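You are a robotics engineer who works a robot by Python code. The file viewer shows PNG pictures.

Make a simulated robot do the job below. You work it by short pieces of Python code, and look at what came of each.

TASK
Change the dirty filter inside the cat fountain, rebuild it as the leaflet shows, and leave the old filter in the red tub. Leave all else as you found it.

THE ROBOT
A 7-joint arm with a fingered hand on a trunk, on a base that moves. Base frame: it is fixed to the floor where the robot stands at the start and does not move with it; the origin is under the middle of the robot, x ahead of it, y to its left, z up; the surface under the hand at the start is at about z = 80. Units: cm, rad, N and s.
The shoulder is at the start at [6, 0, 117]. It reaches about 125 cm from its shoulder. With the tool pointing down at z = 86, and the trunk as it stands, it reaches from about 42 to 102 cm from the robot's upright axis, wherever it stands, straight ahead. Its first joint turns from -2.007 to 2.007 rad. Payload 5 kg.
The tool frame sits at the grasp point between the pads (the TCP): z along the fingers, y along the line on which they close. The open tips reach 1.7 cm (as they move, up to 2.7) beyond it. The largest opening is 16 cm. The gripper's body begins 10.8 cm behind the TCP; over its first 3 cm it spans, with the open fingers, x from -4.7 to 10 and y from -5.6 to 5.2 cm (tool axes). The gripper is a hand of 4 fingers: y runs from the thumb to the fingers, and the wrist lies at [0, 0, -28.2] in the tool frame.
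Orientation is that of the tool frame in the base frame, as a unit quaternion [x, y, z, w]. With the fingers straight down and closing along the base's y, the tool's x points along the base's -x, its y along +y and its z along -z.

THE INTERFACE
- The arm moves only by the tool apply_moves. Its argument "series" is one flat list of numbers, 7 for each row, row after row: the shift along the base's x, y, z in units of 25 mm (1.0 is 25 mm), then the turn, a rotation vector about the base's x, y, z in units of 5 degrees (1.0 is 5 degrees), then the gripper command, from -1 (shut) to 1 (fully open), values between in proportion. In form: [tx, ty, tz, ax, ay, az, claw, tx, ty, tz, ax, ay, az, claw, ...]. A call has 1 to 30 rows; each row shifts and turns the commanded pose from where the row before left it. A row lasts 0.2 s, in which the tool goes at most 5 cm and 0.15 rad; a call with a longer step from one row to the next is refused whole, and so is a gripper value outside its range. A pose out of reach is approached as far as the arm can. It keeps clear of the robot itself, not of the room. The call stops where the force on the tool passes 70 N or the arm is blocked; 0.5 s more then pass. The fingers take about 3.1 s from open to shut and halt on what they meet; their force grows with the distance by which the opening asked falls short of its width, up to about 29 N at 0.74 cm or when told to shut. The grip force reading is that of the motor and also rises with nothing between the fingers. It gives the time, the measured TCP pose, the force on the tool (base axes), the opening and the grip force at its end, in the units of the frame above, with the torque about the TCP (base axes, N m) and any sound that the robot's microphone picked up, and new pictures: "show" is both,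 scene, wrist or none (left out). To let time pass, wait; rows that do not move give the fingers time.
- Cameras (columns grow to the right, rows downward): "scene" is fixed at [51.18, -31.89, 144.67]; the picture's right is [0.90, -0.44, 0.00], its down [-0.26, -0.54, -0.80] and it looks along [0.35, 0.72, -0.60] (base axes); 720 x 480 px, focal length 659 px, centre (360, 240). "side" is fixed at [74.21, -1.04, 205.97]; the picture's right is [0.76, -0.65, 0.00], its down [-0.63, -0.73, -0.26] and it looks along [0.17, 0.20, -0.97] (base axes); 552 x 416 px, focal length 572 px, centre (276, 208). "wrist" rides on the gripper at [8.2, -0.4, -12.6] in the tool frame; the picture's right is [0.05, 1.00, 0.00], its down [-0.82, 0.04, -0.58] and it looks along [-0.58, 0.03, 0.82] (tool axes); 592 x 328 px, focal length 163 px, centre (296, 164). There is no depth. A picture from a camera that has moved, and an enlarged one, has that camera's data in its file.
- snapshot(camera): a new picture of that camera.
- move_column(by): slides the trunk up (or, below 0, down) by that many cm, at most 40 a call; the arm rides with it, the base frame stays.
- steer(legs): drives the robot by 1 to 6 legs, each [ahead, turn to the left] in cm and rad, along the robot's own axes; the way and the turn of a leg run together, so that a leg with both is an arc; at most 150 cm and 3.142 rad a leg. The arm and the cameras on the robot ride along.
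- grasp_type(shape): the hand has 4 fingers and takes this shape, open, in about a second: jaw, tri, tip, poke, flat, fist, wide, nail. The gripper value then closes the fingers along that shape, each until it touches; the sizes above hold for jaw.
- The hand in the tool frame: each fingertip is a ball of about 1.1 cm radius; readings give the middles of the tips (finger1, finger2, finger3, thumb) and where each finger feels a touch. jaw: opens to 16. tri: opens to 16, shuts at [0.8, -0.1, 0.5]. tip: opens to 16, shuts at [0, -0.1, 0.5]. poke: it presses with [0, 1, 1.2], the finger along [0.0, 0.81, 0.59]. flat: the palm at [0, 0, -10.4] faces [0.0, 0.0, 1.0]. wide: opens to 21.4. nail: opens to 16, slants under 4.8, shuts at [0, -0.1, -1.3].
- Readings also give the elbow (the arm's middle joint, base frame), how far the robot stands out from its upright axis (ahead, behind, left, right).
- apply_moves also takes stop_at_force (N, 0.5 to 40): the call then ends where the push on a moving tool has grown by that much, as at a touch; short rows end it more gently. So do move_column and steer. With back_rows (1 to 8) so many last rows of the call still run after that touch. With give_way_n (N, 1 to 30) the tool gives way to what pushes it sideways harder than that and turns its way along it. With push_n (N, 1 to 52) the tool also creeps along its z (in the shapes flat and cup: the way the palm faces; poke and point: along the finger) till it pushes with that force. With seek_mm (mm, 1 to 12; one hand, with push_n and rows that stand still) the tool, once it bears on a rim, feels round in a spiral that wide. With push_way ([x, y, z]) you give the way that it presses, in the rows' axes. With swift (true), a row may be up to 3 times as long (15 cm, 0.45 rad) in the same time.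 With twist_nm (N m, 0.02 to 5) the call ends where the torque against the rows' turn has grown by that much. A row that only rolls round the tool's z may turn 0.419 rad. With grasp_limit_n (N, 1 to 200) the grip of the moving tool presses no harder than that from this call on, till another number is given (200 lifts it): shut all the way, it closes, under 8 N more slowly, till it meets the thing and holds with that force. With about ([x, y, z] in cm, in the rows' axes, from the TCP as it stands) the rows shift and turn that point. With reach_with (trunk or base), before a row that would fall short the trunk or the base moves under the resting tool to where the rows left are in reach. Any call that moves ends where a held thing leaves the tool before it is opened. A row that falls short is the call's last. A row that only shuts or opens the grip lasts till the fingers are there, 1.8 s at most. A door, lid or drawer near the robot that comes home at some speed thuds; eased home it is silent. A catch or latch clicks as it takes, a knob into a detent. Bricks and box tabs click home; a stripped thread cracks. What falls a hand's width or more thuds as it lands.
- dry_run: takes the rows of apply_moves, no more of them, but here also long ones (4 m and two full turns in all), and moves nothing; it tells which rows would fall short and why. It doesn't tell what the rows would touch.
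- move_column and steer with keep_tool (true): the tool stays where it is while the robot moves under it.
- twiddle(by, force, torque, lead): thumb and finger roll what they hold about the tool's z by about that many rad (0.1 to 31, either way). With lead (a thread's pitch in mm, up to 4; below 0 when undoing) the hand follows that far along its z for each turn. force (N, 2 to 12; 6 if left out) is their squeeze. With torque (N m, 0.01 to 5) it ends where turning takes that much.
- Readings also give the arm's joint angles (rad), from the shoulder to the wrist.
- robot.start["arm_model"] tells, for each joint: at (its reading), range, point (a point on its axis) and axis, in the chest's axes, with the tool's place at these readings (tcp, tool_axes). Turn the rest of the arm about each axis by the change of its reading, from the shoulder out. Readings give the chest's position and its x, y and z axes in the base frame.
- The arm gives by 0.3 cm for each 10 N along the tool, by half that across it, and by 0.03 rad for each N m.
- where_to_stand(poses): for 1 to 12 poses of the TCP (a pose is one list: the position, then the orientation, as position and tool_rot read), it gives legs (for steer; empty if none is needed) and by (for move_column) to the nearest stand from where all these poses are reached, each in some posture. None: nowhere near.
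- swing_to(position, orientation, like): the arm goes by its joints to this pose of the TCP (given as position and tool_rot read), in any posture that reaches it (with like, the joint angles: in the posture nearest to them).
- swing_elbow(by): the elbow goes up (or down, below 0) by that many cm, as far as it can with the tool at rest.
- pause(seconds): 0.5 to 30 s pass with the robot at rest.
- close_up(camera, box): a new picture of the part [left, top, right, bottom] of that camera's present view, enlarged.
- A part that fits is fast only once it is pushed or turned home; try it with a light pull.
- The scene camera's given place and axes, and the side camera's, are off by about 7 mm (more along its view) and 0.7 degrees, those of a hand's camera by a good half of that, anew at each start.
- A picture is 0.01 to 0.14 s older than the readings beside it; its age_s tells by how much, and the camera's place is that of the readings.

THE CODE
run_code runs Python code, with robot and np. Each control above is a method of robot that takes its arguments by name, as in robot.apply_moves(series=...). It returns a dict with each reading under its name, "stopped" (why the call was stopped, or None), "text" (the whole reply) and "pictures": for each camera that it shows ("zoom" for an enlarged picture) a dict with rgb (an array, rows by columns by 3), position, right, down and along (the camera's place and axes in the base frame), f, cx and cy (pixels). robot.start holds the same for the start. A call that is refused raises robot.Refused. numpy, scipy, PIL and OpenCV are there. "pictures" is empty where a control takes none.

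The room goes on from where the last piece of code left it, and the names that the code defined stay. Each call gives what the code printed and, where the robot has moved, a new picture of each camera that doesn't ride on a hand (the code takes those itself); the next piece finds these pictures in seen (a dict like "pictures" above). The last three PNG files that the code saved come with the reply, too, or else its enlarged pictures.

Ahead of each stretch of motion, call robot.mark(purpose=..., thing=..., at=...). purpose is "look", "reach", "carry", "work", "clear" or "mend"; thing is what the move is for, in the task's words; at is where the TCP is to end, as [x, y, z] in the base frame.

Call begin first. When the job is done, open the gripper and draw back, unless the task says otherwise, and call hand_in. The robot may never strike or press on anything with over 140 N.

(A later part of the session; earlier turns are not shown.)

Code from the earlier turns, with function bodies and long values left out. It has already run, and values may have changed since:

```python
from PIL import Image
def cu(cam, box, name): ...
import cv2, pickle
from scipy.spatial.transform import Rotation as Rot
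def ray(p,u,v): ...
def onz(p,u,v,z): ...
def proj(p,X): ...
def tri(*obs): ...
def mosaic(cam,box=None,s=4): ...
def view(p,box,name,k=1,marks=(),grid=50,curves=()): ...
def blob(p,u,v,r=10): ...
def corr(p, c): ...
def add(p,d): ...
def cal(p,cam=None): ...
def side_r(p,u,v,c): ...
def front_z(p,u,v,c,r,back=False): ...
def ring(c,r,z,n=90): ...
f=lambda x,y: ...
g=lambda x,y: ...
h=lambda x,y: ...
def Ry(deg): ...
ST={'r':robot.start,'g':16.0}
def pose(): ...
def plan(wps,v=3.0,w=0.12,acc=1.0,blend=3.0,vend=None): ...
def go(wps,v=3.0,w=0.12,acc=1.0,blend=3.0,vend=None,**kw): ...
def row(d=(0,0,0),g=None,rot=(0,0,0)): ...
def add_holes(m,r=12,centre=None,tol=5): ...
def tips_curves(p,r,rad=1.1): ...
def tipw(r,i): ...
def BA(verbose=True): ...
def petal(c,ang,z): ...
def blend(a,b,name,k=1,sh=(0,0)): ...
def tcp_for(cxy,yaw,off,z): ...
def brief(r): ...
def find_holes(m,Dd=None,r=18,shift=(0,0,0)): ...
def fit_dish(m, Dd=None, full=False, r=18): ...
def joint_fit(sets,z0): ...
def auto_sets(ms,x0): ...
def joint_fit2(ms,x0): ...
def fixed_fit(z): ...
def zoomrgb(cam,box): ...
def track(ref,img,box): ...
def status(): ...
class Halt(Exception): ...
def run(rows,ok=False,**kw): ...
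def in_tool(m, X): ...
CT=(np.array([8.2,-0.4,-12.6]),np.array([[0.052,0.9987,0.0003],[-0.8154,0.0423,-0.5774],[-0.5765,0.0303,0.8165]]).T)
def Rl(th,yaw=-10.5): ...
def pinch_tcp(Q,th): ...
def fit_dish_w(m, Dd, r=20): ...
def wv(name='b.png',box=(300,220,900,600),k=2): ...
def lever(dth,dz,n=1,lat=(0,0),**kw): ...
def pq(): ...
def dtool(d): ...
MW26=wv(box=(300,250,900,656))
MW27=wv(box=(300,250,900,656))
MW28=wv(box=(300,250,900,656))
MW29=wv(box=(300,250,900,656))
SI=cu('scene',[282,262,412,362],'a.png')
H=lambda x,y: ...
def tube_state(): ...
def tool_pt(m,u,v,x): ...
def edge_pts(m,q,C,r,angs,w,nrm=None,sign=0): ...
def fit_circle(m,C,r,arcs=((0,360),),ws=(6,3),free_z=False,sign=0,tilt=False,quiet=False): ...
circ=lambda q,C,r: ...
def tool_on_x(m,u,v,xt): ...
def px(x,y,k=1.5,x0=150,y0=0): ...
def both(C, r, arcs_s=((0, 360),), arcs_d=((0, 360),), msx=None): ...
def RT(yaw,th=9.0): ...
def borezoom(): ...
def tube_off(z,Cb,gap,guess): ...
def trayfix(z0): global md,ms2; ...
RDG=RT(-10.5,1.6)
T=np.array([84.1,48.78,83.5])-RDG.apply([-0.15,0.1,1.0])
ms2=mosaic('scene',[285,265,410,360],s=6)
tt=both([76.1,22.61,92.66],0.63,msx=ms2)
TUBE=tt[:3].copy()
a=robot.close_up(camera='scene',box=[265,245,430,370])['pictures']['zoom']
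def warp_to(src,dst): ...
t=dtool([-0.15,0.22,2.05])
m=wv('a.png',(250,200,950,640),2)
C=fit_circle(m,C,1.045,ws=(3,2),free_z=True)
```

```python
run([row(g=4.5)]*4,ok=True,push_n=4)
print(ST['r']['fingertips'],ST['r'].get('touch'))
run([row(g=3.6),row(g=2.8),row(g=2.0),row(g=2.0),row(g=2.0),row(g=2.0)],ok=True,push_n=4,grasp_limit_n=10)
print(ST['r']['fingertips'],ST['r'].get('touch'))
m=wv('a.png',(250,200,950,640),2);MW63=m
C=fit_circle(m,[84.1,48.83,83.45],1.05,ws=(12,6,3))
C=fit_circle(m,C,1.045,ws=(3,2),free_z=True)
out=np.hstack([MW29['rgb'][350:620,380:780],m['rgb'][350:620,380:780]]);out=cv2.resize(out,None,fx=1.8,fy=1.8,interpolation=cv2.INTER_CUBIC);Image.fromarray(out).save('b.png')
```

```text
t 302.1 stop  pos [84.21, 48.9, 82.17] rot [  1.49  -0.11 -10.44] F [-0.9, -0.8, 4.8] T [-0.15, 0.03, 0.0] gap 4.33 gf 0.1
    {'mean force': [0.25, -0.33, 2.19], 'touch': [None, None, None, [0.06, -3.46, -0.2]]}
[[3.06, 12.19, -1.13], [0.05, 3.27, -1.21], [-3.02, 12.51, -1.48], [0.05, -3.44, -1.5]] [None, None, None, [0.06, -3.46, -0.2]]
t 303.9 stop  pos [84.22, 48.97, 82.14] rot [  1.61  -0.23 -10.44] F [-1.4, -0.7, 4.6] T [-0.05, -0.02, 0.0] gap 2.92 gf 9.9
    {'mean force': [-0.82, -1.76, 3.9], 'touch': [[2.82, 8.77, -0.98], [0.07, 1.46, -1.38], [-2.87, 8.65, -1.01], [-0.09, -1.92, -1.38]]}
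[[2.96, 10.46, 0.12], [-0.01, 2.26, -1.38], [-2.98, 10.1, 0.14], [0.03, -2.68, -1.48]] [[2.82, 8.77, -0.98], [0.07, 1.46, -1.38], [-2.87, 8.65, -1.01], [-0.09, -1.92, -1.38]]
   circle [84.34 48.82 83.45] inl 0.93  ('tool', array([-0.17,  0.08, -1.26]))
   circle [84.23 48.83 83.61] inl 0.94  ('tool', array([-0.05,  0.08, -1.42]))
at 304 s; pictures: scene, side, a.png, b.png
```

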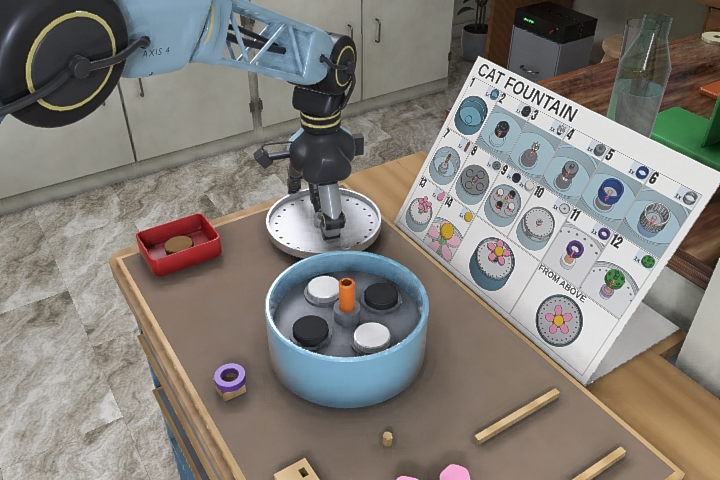

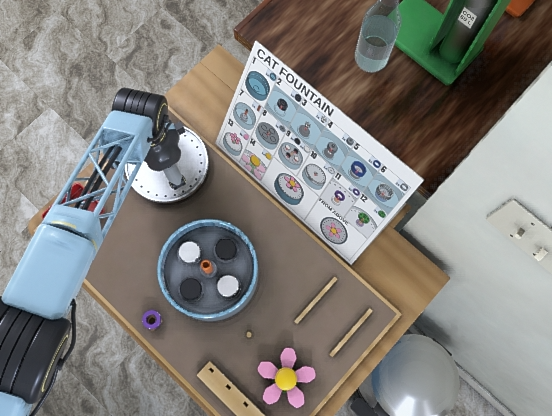

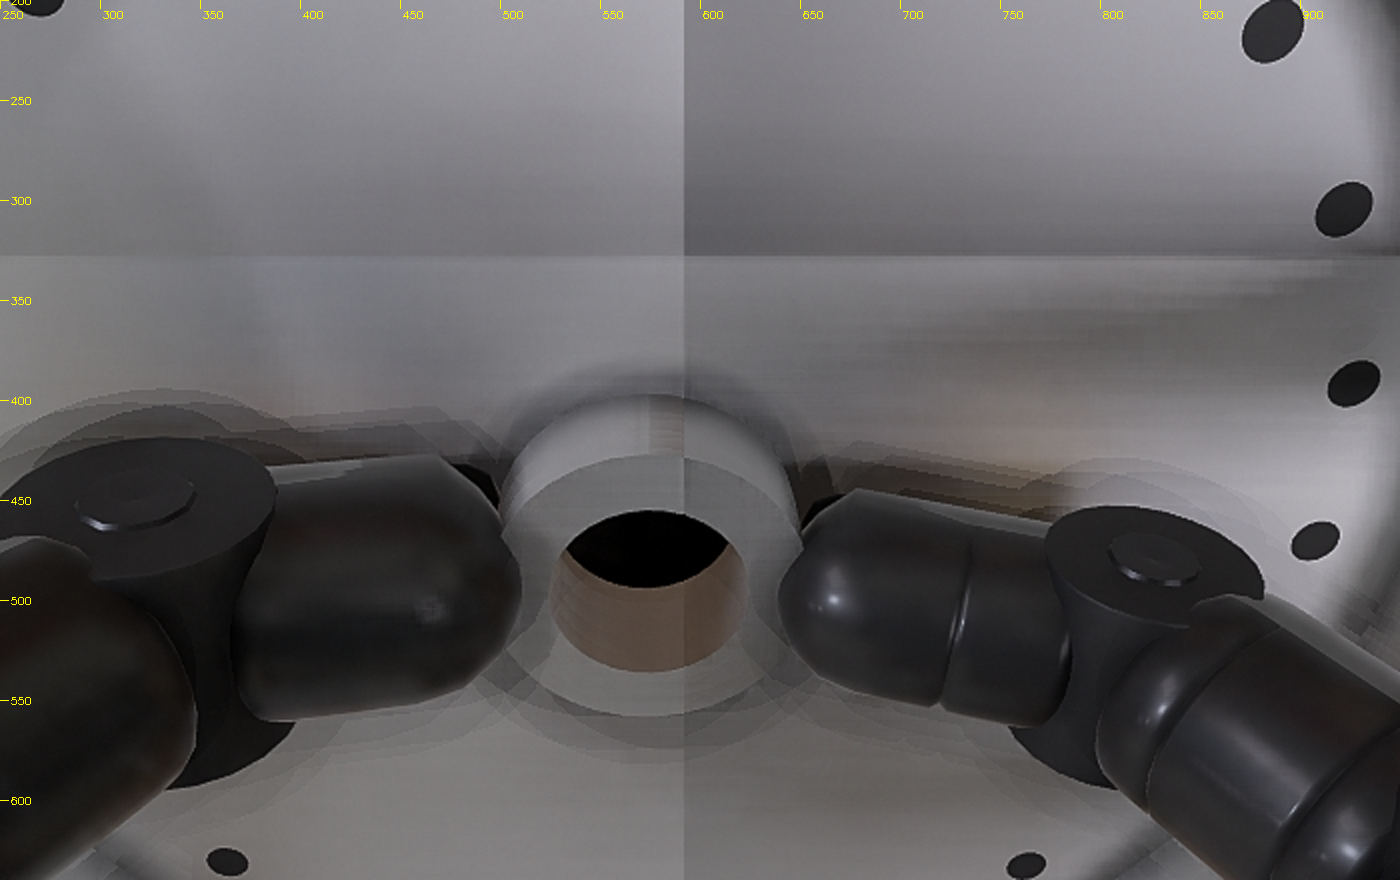

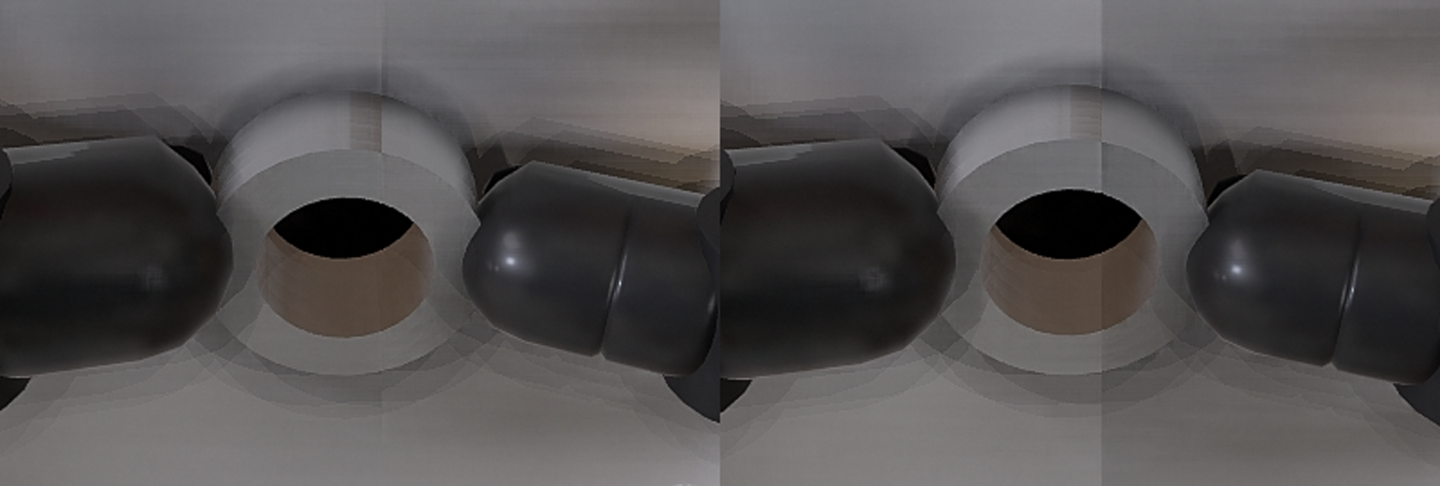

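```python
def dish_in_hand(label='',Dg=None):
    m=mosaic('wrist',[148,10,444,210],s=4);p,R=pose();q=cal(m)
    Rc=np.array([m['right'],m['down'],m['along']]).T
    X=m['position']+Rc@(CT[1].T@(np.array([-0.08,0.06,-0.1])-CT[0]))
    best=None
    import io,contextlib
    for ph in np.radians([0,4,8,12]):
        try:
            with contextlib.redirect_stdout(io.StringIO()) as f: x=fit_dish_w(m,np.r_[X,7.77,ph])
            n=int(f.getvalue().split()[1])
            if best is None or n>best[0]: best=(n,x,ph,f.getvalue())
        except Exception as e: pass
    n,x,ph,txt=best;Cc=X+x[:3];nrm=Rot.from_rotvec(x[3:]).apply([0,0,1])
    nt=in_tool(m,Cc+nrm)-in_tool(m,Cc)
    print(label,txt.strip(),'phase',np.degrees(ph+x[5]).round(1),'tool',in_tool(m,Cc).round(2),'n_tool',np.degrees(nt[:2]).round(1))
    return m,Cc,x,nt
_=dish_in_hand('down')
p,R=pose()
robot.mark(purpose='carry',thing='dish',at=[76.05,22.55,89.0])
go([(p+[0,0,1.3],None)],v=0.4,ok=True)
print(ST['r']['fingertips'],ST['r'].get('touch'))
MW64,Cc,x,nt=dish_in_hand('up')
view(MW64,[150,0,1050,760],'a.png',k=1.5)
```

```text
down holes 19 rms 0.04 centre [84.25 48.83 82.29] rot [-0.02  0.01  5.25] phase 5.3 tool [-0.08  0.04 -0.1 ] n_tool [-0.   1.6]
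t 305.2 stop  pos [84.11, 49.03, 83.3] rot [  1.72  -0.23 -10.44] F [1.3, 0.3, -2.4] T [0.02, 0.0, 0.0] gap 2.76 gf 10.1
    {'touch': [[2.72, 8.73, -1.06], [0.09, 1.35, -1.31], [-2.84, 8.57, -0.95], [-0.06, -1.75, -1.36]]}
[[3.04, 9.88, 0.21], [0.06, 2.17, -1.3], [-3.06, 9.88, 0.24], [-0.06, -2.83, -1.36]] [[2.72, 8.73, -1.06], [0.09, 1.35, -1.31], [-2.84, 8.57, -0.95], [-0.06, -1.75, -1.36]]
code55:14: RuntimeWarning: Mean of empty slice.
  print('   holes',ok.sum(),'rms',np.sqrt((s.fun**2).mean()).round(2),'centre',(Dd[:3]+x[:3]).round(2),'rot',np.degrees(x[3:]).round(2))
numpy/_core/_methods.py:144: RuntimeWarning: invalid value encountered in scalar divide
  ret = ret.dtype.type(ret / rcount)
up holes 20 rms 0.05 centre [84.23 48.83 83.12] rot [0.86 0.16 5.34] phase 5.3 tool [-0.08 -0.03  0.05] n_tool [-0.3  0.8]
at 305 s; pictures: scene, side, a.png
```

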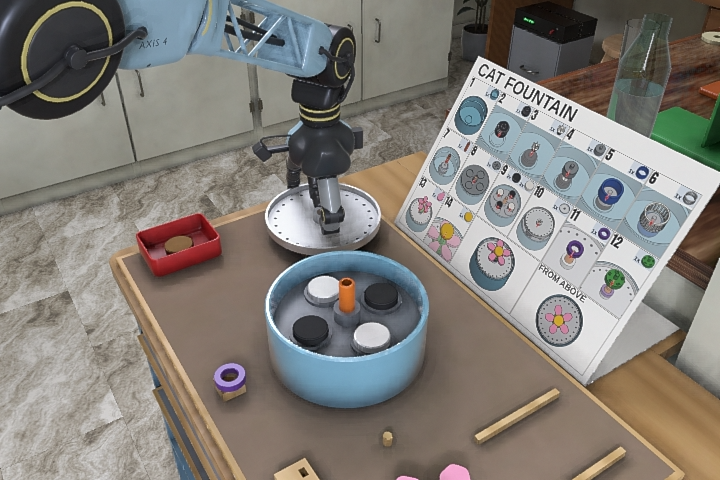

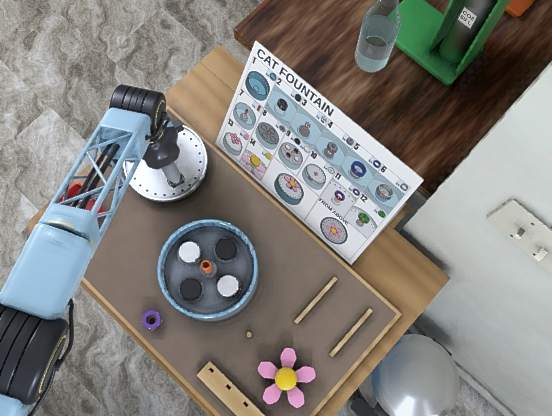

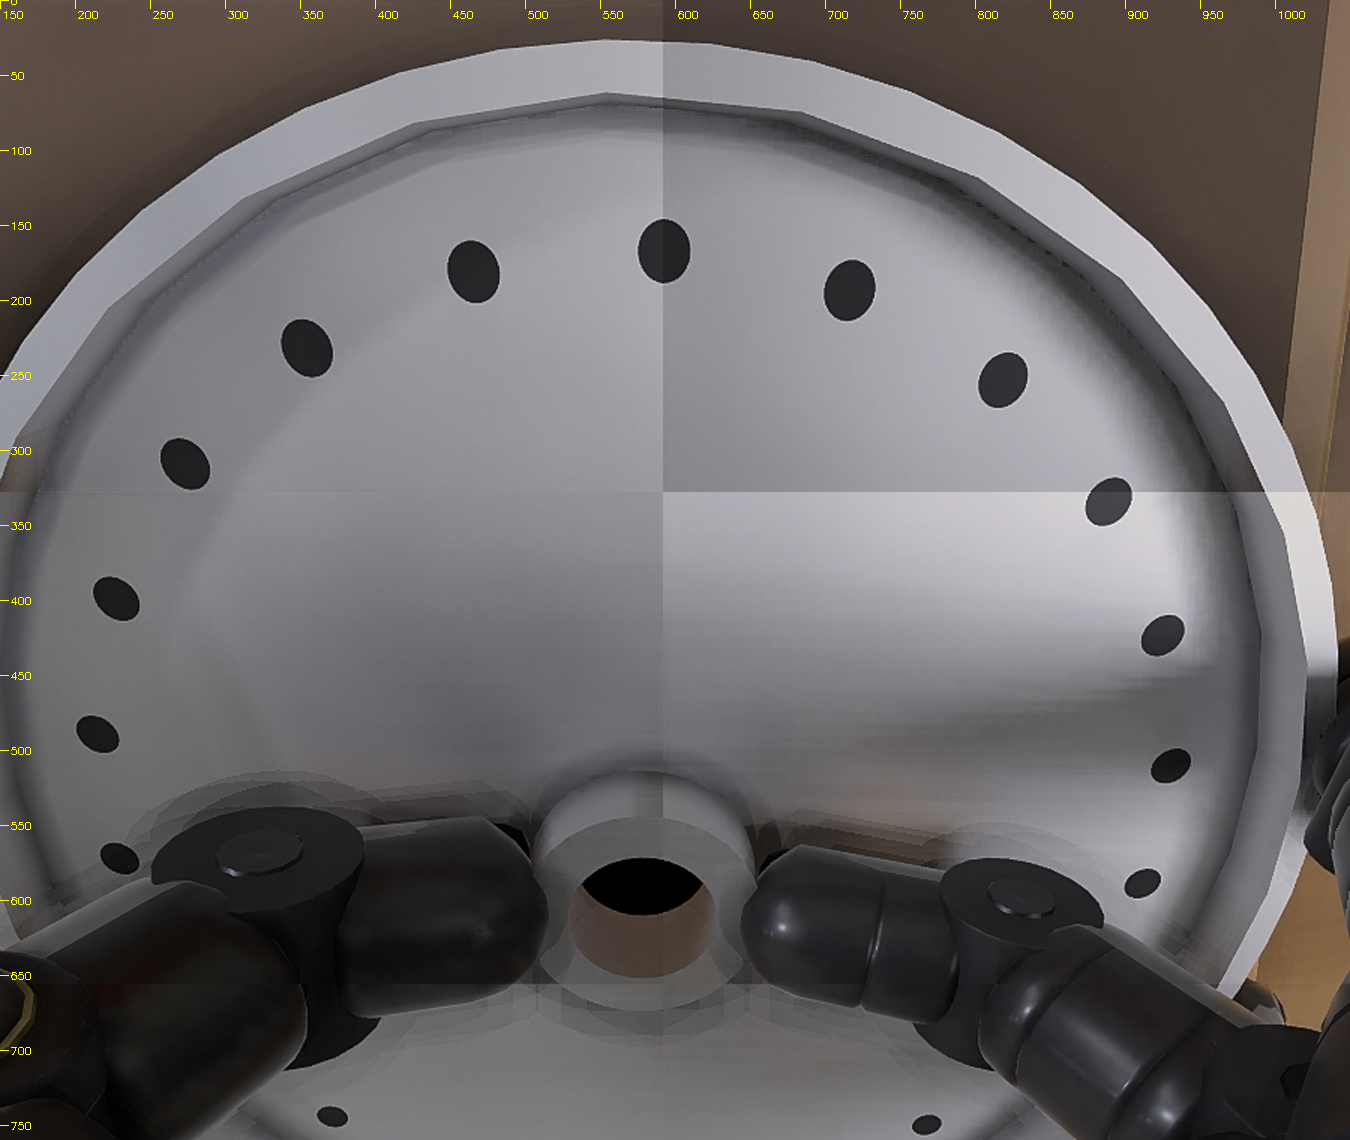

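```python
import io,contextlib,warnings
warnings.filterwarnings('ignore')
def dih(m,label=''):
    Rc=np.array([m['right'],m['down'],m['along']]).T
    X=m['position']+Rc@(CT[1].T@(np.array([-0.08,0.06,-0.05])-CT[0]))
    best=None
    for ph in np.radians([0,3,6,9,12]):
        try:
            with contextlib.redirect_stdout(io.StringIO()) as f: x=fit_dish_w(m,np.r_[X,7.77,ph])
            n=int(f.getvalue().split()[1])
            if best is None or n>best[0]: best=(n,x,ph,f.getvalue())
        except Exception as e: pass
    n,x,ph,txt=best;Cc=X+x[:3];nrm=Rot.from_rotvec(x[3:]).apply([0,0,1]);nt=in_tool(m,Cc+nrm)-in_tool(m,Cc)
    print(label,txt.strip(),'phase',np.degrees(ph+x[5]).round(1),'tool',in_tool(m,Cc).round(3),'n_tool',np.degrees(nt[:2]).round(2))
    return Cc,x
for n_ in ('MW27','MW28','MW29','MW64'): dih(globals()[n_],n_)
brief(robot.pause(seconds=1.0))
m=mosaic('wrist',[148,10,444,210],s=4);dih(m,'now');print(ST['r']['fingertips'])
```

```text
MW27 holes 15 rms 0.05 centre [76.12 22.85 88.81] rot [ 1.4  -0.44  4.84] phase 4.8 tool [-0.203  0.054 -0.176] n_tool [0.08 0.21]
MW28 holes 13 rms 0.04 centre [76.3  22.56 91.38] rot [-0.67  2.93  5.25] phase 5.2 tool [-0.141 -0.016 -0.029] n_tool [-2.76  1.45]
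MW29 holes 14 rms 0.05 centre [84.29 48.84 82.15] rot [-0.03 -0.07  5.18] phase 5.2 tool [-0.162 -0.023 -0.028] n_tool [-2.13  1.96]
MW64 holes 20 rms 0.05 centre [84.23 48.83 83.12] rot [0.86 0.16 5.34] phase 5.3 tool [-0.083 -0.032  0.047] n_tool [-0.33  0.84]
t 306.2 stop  pos [84.12, 49.02, 83.3] rot [  1.72  -0.23 -10.44] F [-0.4, -0.4, -2.0] T [0.04, -0.03, 0.01] gap 2.76 gf 9.7
    {'mean force': [0.02, 0.41, -1.41], 'touch': [[2.72, 8.68, -1.04], [0.12, 1.35, -1.25], [-2.9, 8.62, -1.0], [-0.14, -1.81, -1.36]]}
now holes 20 rms 0.05 centre [84.25 48.81 83.12] rot [0.86 0.18 5.34] phase 5.3 tool [-0.083 -0.033  0.047] n_tool [-0.33  0.85]
[[3.04, 9.88, 0.21], [0.06, 2.17, -1.3], [-3.06, 9.88, 0.24], [-0.06, -2.83, -1.36]]
at 306 s; pictures: scene, side, 920_zoom.png, 921_zoom.png, 922_zoom.png
```

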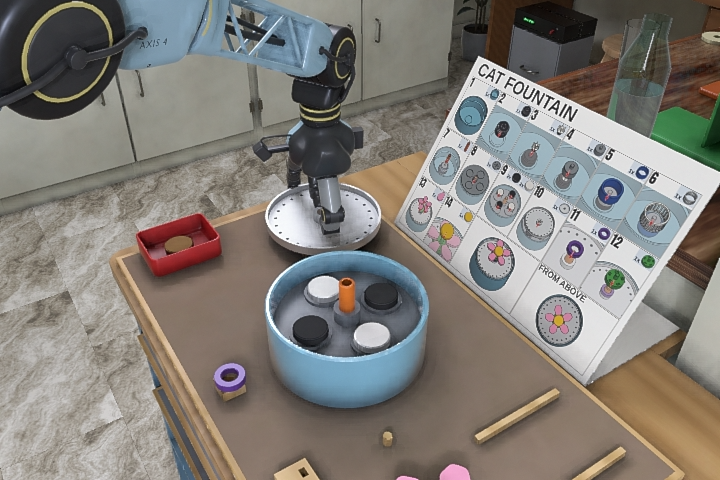

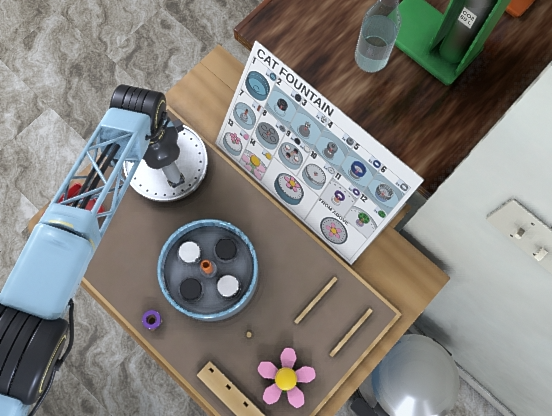

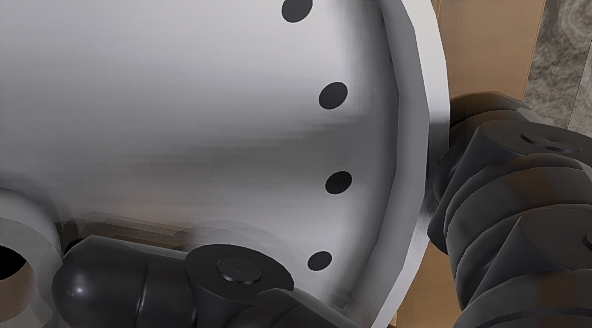

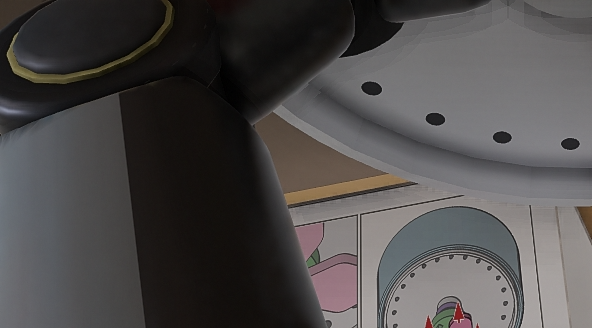

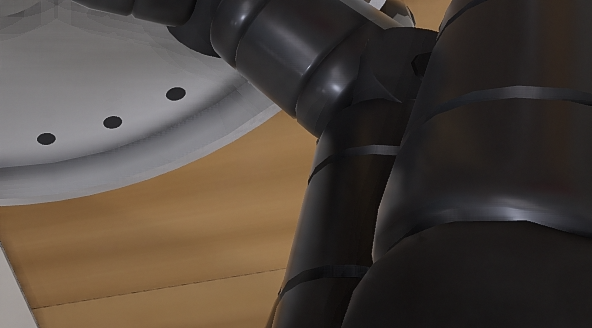

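```python
p,R=pose()
RDL=Rot.from_rotvec(np.radians([-0.86,-0.17,1.5]))*R
go([([p[0]-0.3,p[1]-1.0,88.0],RDL)],v=1.6,acc=0.5)
m=mosaic('wrist',[148,10,444,210],s=4);Cc,x=dih(m,'88')
zt=in_tool(m,Cc)[2]
assert zt<0.09 and ST['r']['finger_gap']>2.6
p,R=pose()
Tt=np.array([76.11+0.06,22.64+0.03,93.65])-RDL.apply([-0.083,-0.033,0.0])
go([([p[0]-1.2,p[1]-4,95.0],RDL),([Tt[0],Tt[1],95.0],RDL),(Tt,RDL)],v=2.4,acc=0.5,blend=4,vend=0.35)
print(ST['r']['fingertips'],ST['r'].get('touch'))
m=mosaic('wrist',[148,10,444,210],s=4);MW65=m;Cc,x=dih(m,'hover')
J=fixed_fit(93.45);print(J)
z=robot.close_up(camera='wrist',box=[245,132,344,187])['pictures']['zoom'];z['cam']='wrist';qz=cal(z)
view(z,[190,60,400,270],'a.png',k=5,grid=20,curves=[proj(qz,ring(Cc,1.045,Cc[2]-0.3)),proj(qz,ring(Cc,1.045,Cc[2]+1.3))])
```

```text
t 308.0 stop  pos [83.78, 47.88, 87.89] rot [ 0.69 -0.34 -8.83] F [-0.3, -0.6, -1.8] T [0.0, -0.01, 0.02] gap 2.76 gf 10.3
    {'touch': [[2.7, 8.63, -0.98], [0.12, 1.37, -1.33], [-2.98, 8.57, -0.98], [-0.15, -1.9, -1.39]]}
88 holes 20 rms 0.05 centre [83.82 47.85 87.82] rot [-0.18  0.02  6.78] phase 6.8 tool [-0.082 -0.034  0.049] n_tool [-0.36  0.85]
t 312.2 stop  pos [76.18, 22.83, 93.66] rot [ 1.03 -0.23 -8.83] F [1.4, 0.3, -1.9] T [-0.06, -0.01, 0.0] gap 2.73 gf 10.5
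    {'touch': [[2.72, 8.73, -0.98], [0.13, 1.37, -1.21], [-2.95, 8.58, -1.02], [-0.09, -1.79, -1.34]]}
[[3.04, 9.88, 0.21], [0.06, 2.17, -1.3], [-3.01, 9.88, 0.29], [-0.06, -2.83, -1.36]] [[2.72, 8.73, -0.98], [0.13, 1.37, -1.21], [-2.95, 8.58, -1.02], [-0.09, -1.79, -1.34]]
hover holes 20 rms 0.05 centre [76.28 22.69 93.5 ] rot [0.25 0.31 6.76] phase 6.8 tool [-0.091 -0.036  0.055] n_tool [-0.41  0.85]
n [18, 12] [76.161 22.675 93.618] [ 0.03  0.39 -0.02] rms 0.15
[76.16136241 22.67469501 93.6183968   0.00045319  0.00679748 -0.00037364]
at 312 s; pictures: scene, side, a.png
```

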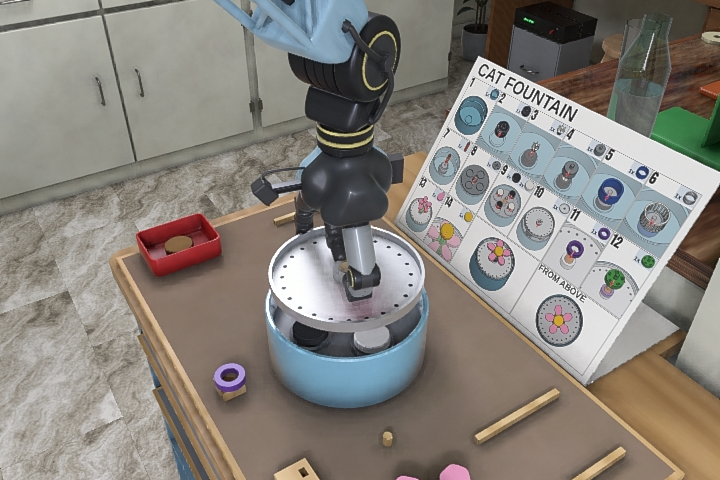

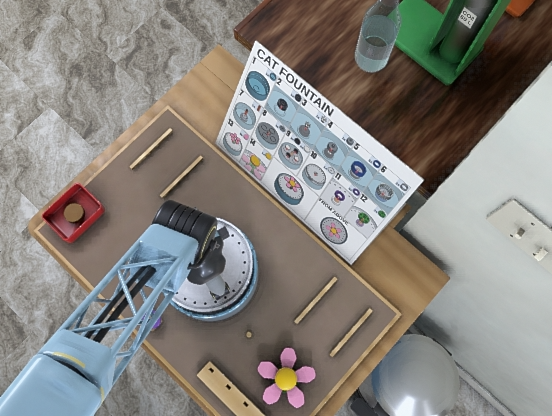

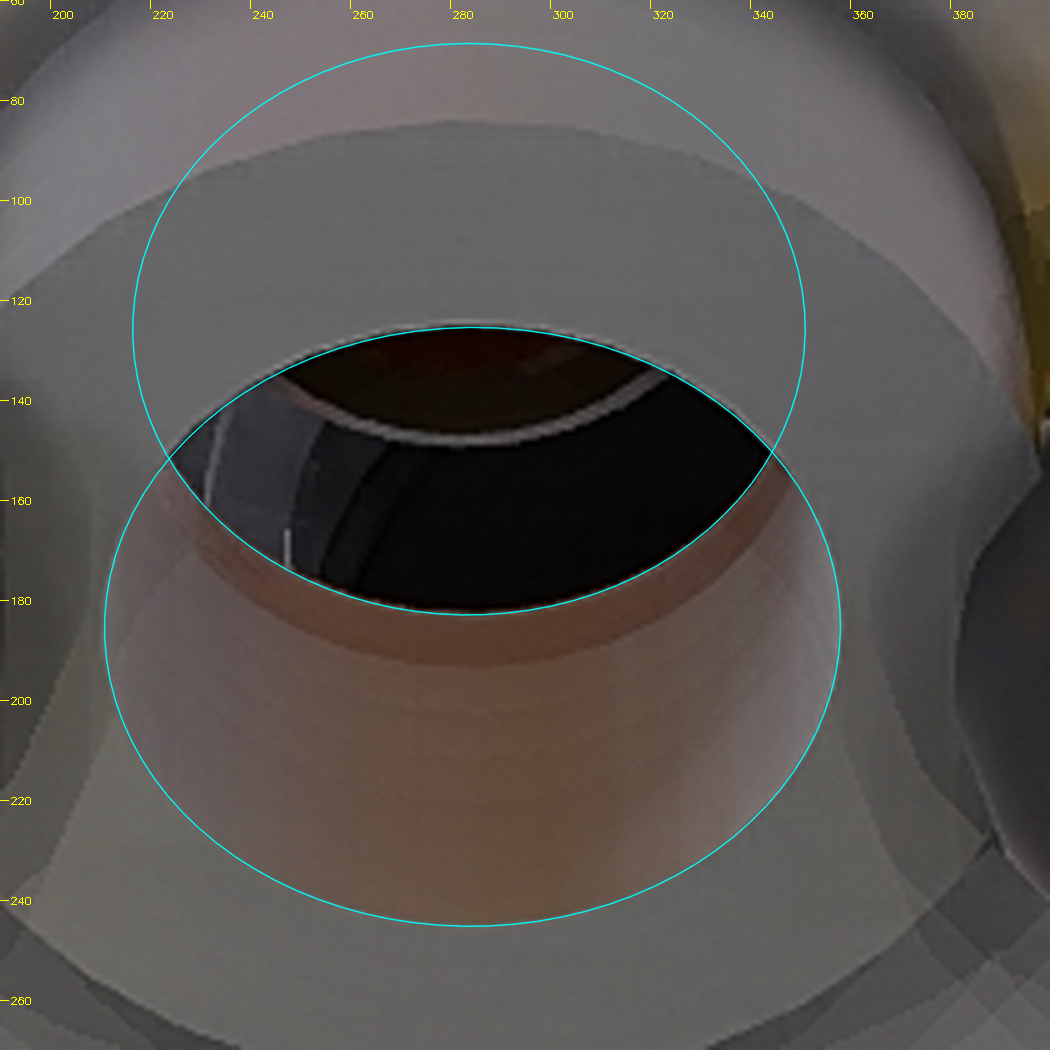

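```python
run([row((-0.03,-0.02,-0.25)),row((-0.02,-0.015,-0.25))]+[row((0,0,-0.2))]*5,stop_at_force=2.5)
J=fixed_fit(ST['r']['position'][2]-0.05)
if not ST['r']['stopped']:
    d=TUBE[:2]-J[:2]
    run([row((d[0]/4,d[1]/4,-0.3))]*4+[row((0,0,-0.2))]*6,stop_at_force=4.0)
    J=fixed_fit(ST['r']['position'][2]-0.05)
print(ST['r']['fingertips'],ST['r'].get('touch'))
m=mosaic('wrist',[148,10,444,210],s=4);MW66=m;Cc,x=dih(m,'in')
view(m,[150,0,1184,760],'a.png',k=1.3)
```

```text
t 314.0 stop  pos [76.02, 22.83, 92.24] rot [ 0.92 -0.11 -8.83] F [-0.2, 0.6, -1.4] T [-0.01, 0.0, 0.0] gap 2.73 gf 9.7
    {'touch': [[2.64, 8.73, -0.99], [0.11, 1.39, -1.29], [-2.91, 8.53, -0.98], [-0.14, -1.79, -1.31]]}
n [18, 12] [76.073 22.69  92.153] [ 0.    0.4  -0.01] rms 0.1
t 316.2 stop stopped in row 9: the force on the tool changed by as much as was aske pos [76.18, 22.86, 90.69] rot [ 1.38  0.   -8.83] F [0.0, 0.8, 0.1] T [0.22, 0.01, 0.01] gap 2.73 gf 9.8
    {'touch': [[2.67, 9.0, -0.3], [0.13, 1.39, -1.27], [-2.85, 8.77, -0.49], [-0.13, -1.77, -1.37]]}
n [18, 12] [76.157 22.696 90.596] [0.51 0.47 0.03] rms 0.1
[[3.04, 9.88, 0.21], [0.06, 2.17, -1.3], [-3.07, 9.98, 0.17], [-0.06, -2.83, -1.36]] [[2.67, 9.0, -0.3], [0.13, 1.39, -1.27], [-2.85, 8.77, -0.49], [-0.13, -1.77, -1.37]]
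in holes 20 rms 0.05 centre [76.31 22.71 90.51] rot [0.57 0.41 6.87] phase 6.9 tool [-0.088 -0.021  0.06 ] n_tool [-0.53  0.78]
at 316 s; pictures: scene, side, a.png
```

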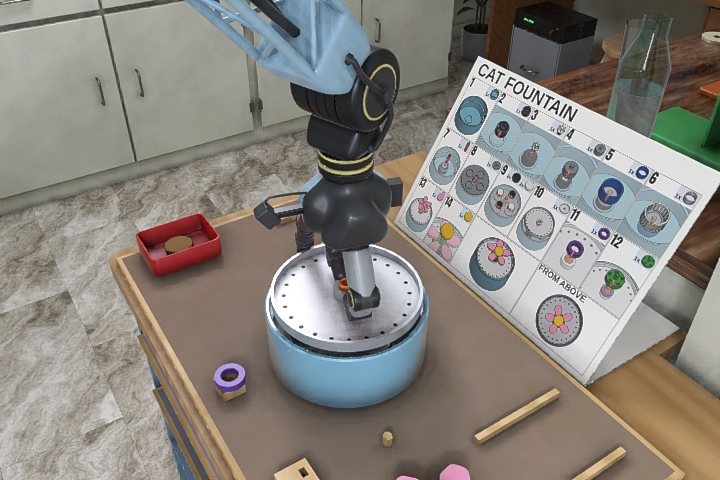

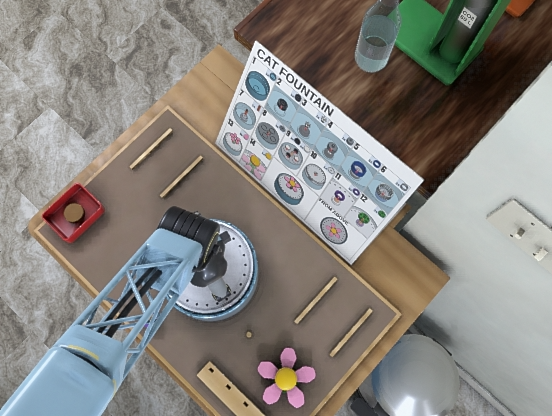

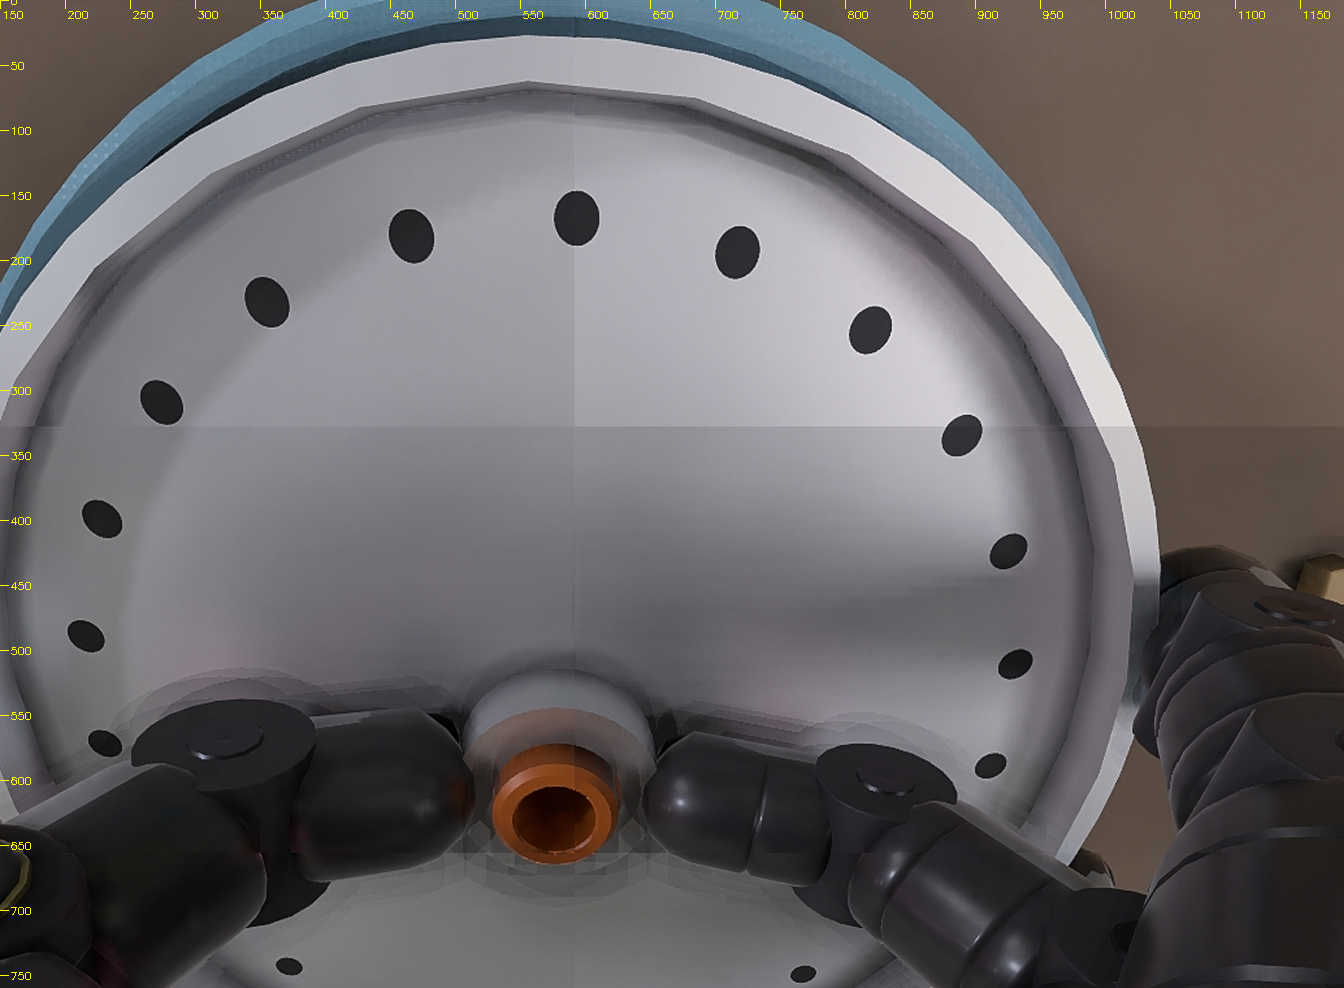

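```python
p,R=pose()
robot.mark(purpose='clear',thing='dish',at=[float(p[0]),float(p[1]),96.0])
run([row(g=3.4),row((0,0,0.15),g=4.2),row((0,0,0.3),g=4.4),row((0,0,0.3),g=4.4)],ok=True)
print(ST['r']['fingertips'],ST['r'].get('touch'))
J=fixed_fit(88.9)
m=mosaic('wrist',[148,10,444,210],s=4);MW67=m
view(m,[150,0,1184,760],'a.png',k=1.3)
a=robot.close_up(camera='scene',box=[255,220,435,340])['pictures']['zoom'];Image.fromarray(a['rgb']).resize((1440,960),Image.BICUBIC).save('b.png')
```

```text
t 318.1 stop  pos [76.03, 22.8, 91.33] rot [ 0.92 -0.23 -8.95] F [0.8, 0.1, -0.1] T [0.01, 0.02, -0.02] gap 4.18 gf 0.1
[[3.0, 12.13, -1.2], [0.02, 3.25, -1.19], [-2.94, 12.36, -1.41], [0.01, -3.52, -1.42]] None
n [19, 12] [76.138 22.67  88.884] [-0.15  0.05  0.06] rms 0.17
at 318 s; pictures: scene, side, a.png, b.png
```

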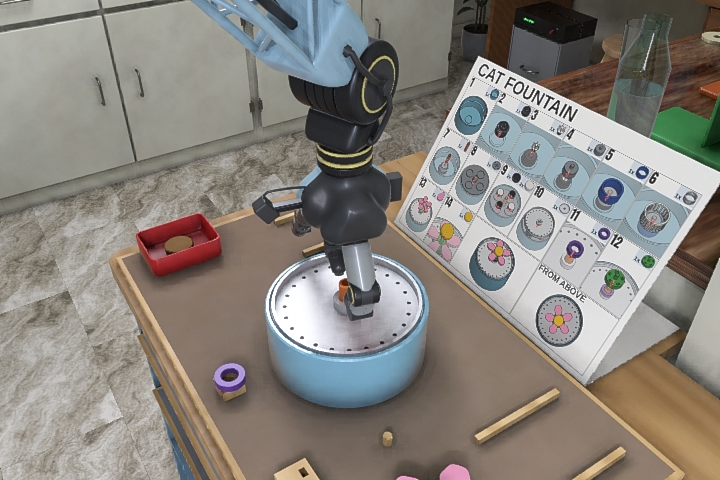

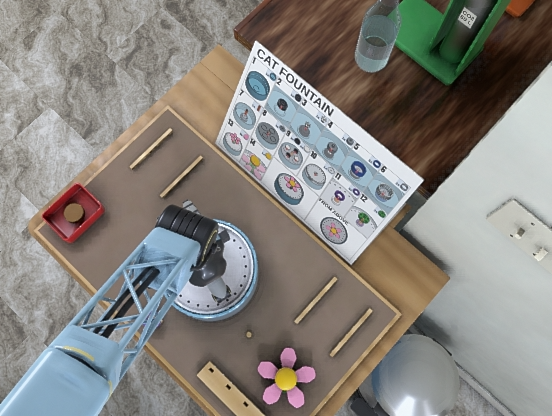

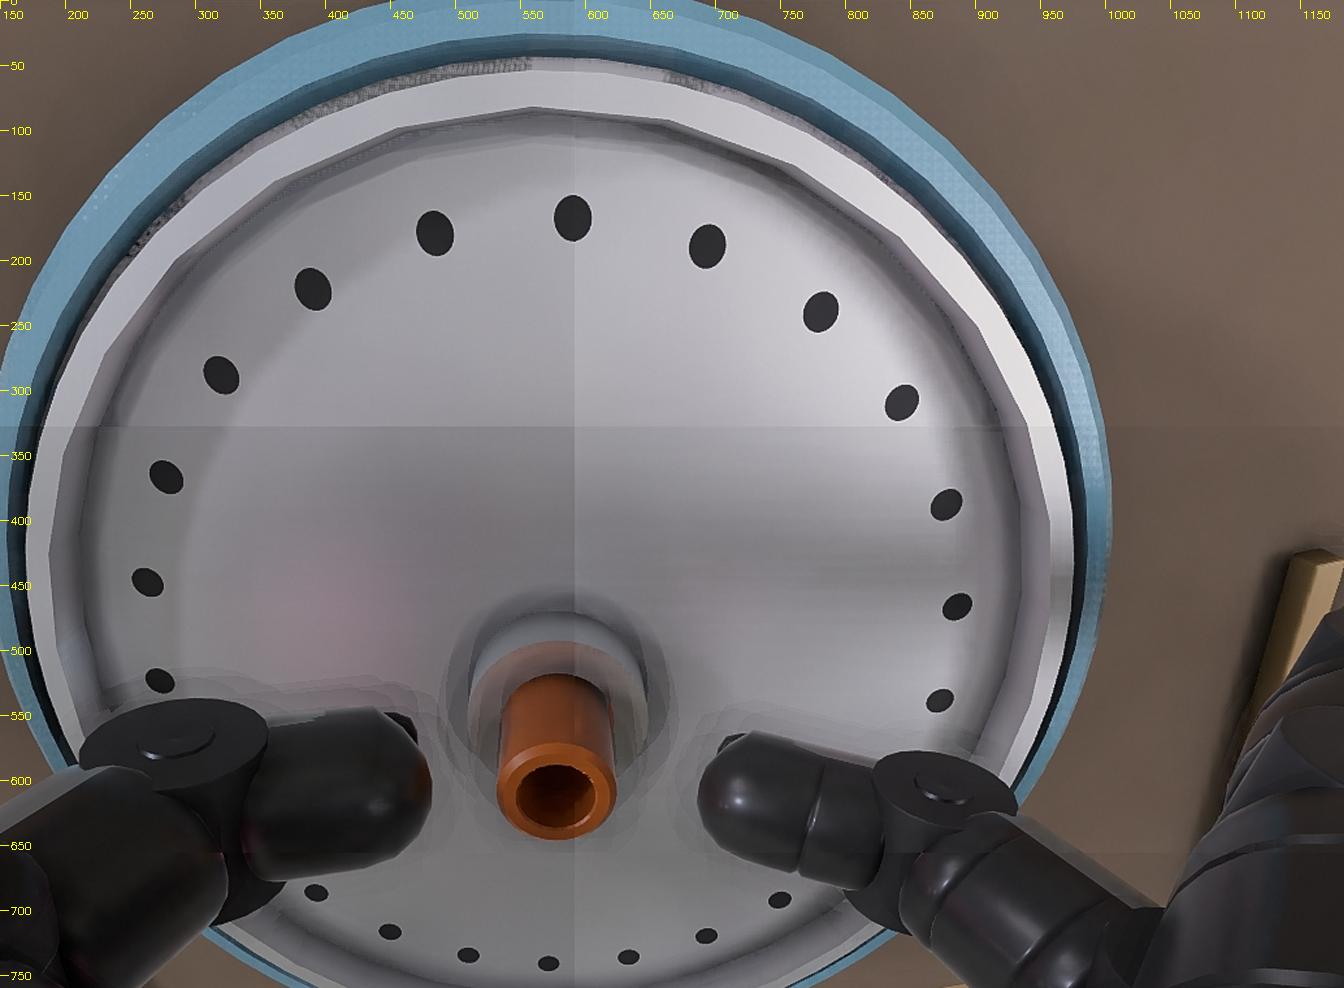

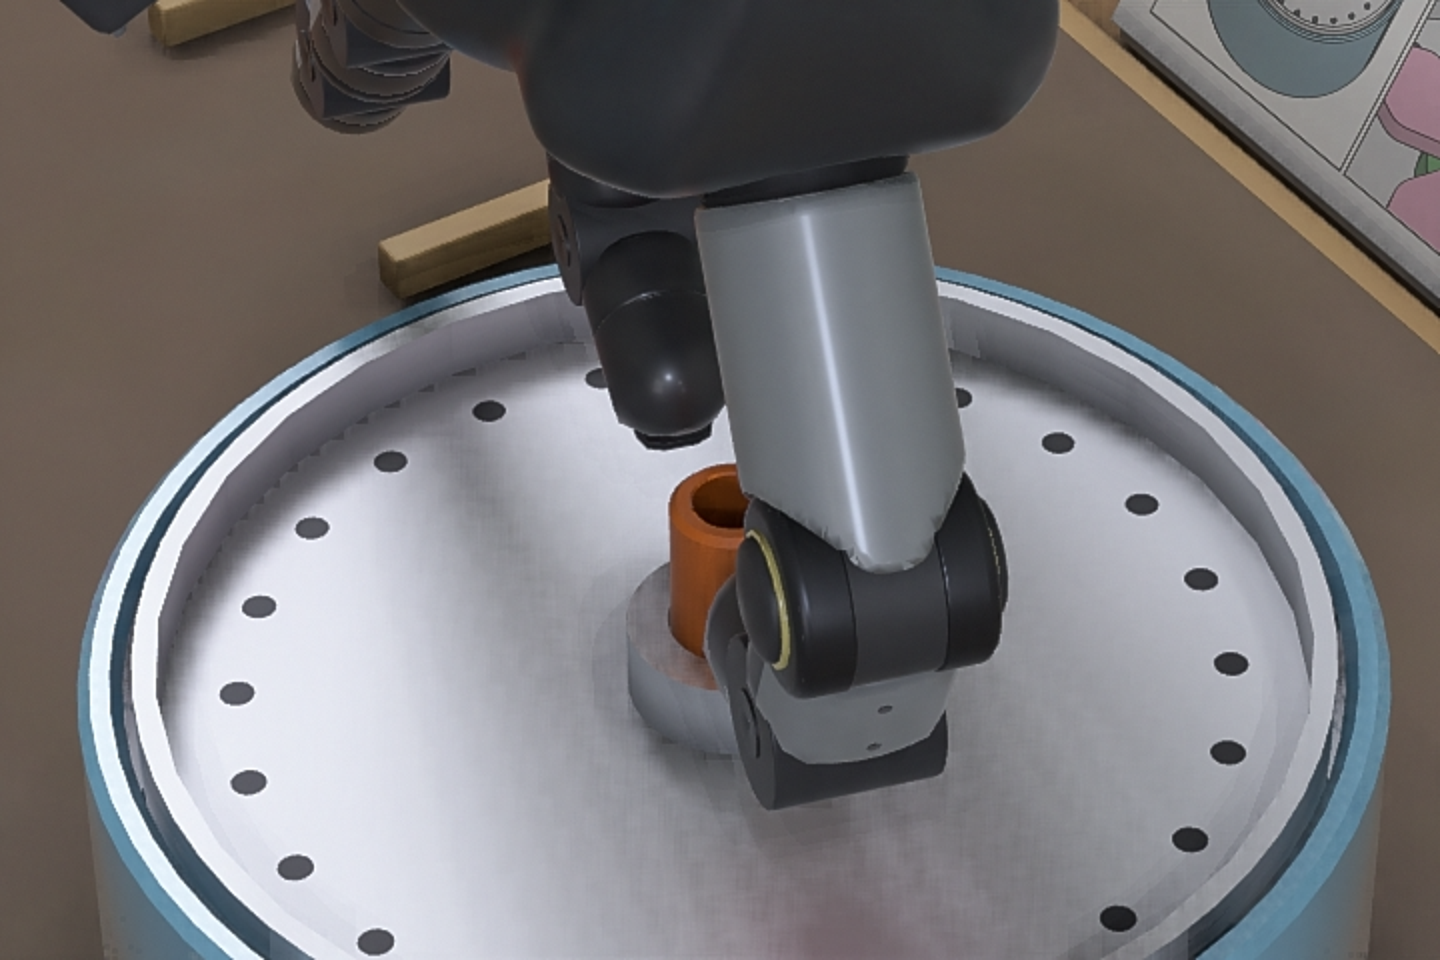

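```python
md=mosaic('side',[110,285,202,354],s=6);ms2=mosaic('scene',[170,340,290,420],s=6)
RG_=both([60.3,22.8,83.44],1.2,msx=ms2)
qs=cal(ms2);view(ms2,[220,110,500,400],'b.png',k=3,curves=[proj(qs,ring(RG_[:2],RG_[3],RG_[2]))])
p,R=pose()
go([([p[0],p[1],95.0],-9,4.5),([74.0,22.7,96.5],-9,4.7)],v=2.5,blend=1.5)
T=np.array([RG_[0]+0.06,RG_[1]+0.04,83.44+0.1])-Ry(-9).apply([-0.08,0.13,2.2])
robot.mark(purpose='reach',thing='purple ring',at=[float(T[0]),float(T[1]),83.45])
brief(robot.grasp_type(shape='jaw'));ST['g']=16
go([([T[0],T[1],96.0],-9,9.0),([T[0],T[1],90],-9,5.5),(T,-9,4.8)],v=3.0,blend=3,vend=0.7)
print(ST['r']['fingertips'])
m=wv('a.png',(250,200,950,640),2);MW68=m
C=fit_circle(m,[RG_[0]+0.06,RG_[1]+0.04,83.44],RG_[3],ws=(12,6,3))
q=cal(m);view(m,(250,200,950,640),'a.png',k=2,curves=[proj(q,ring(C,RG_[3],C[2]))])
```

```text
[60.42 22.83 83.49  1.13] inl 0.6
t 319.6 stop  pos [74.38, 22.82, 96.31] rot [ 0.23 -0.11 -8.95] F [0.2, -0.3, -0.9] T [0.0, -0.02, 0.01] gap 4.8 gf 0.0
t 320.5 stop  pos [74.37, 22.81, 96.29] rot [ 0.23  0.   -8.95] F [0.4, 0.1, -0.1] T [-0.03, -0.03, -0.03] gap 15.96 gf 0.1
t 324.2 stop  pos [60.13, 22.68, 85.91] rot [-0.23 -0.11 -8.83] F [0.2, -0.3, 0.8] T [0.0, 0.01, 0.0] gap 4.88 gf 0.0
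[[3.02, 3.5, 0.55], [-0.02, 3.37, 0.58], [-3.04, 3.54, 0.52], [0.01, -3.56, 0.4]]
   circle [60.38 22.97 83.44] inl 0.54  ('tool', array([-0.17,  0.52,  2.52]))
at 324 s; pictures: scene, side, b.png, a.png
```

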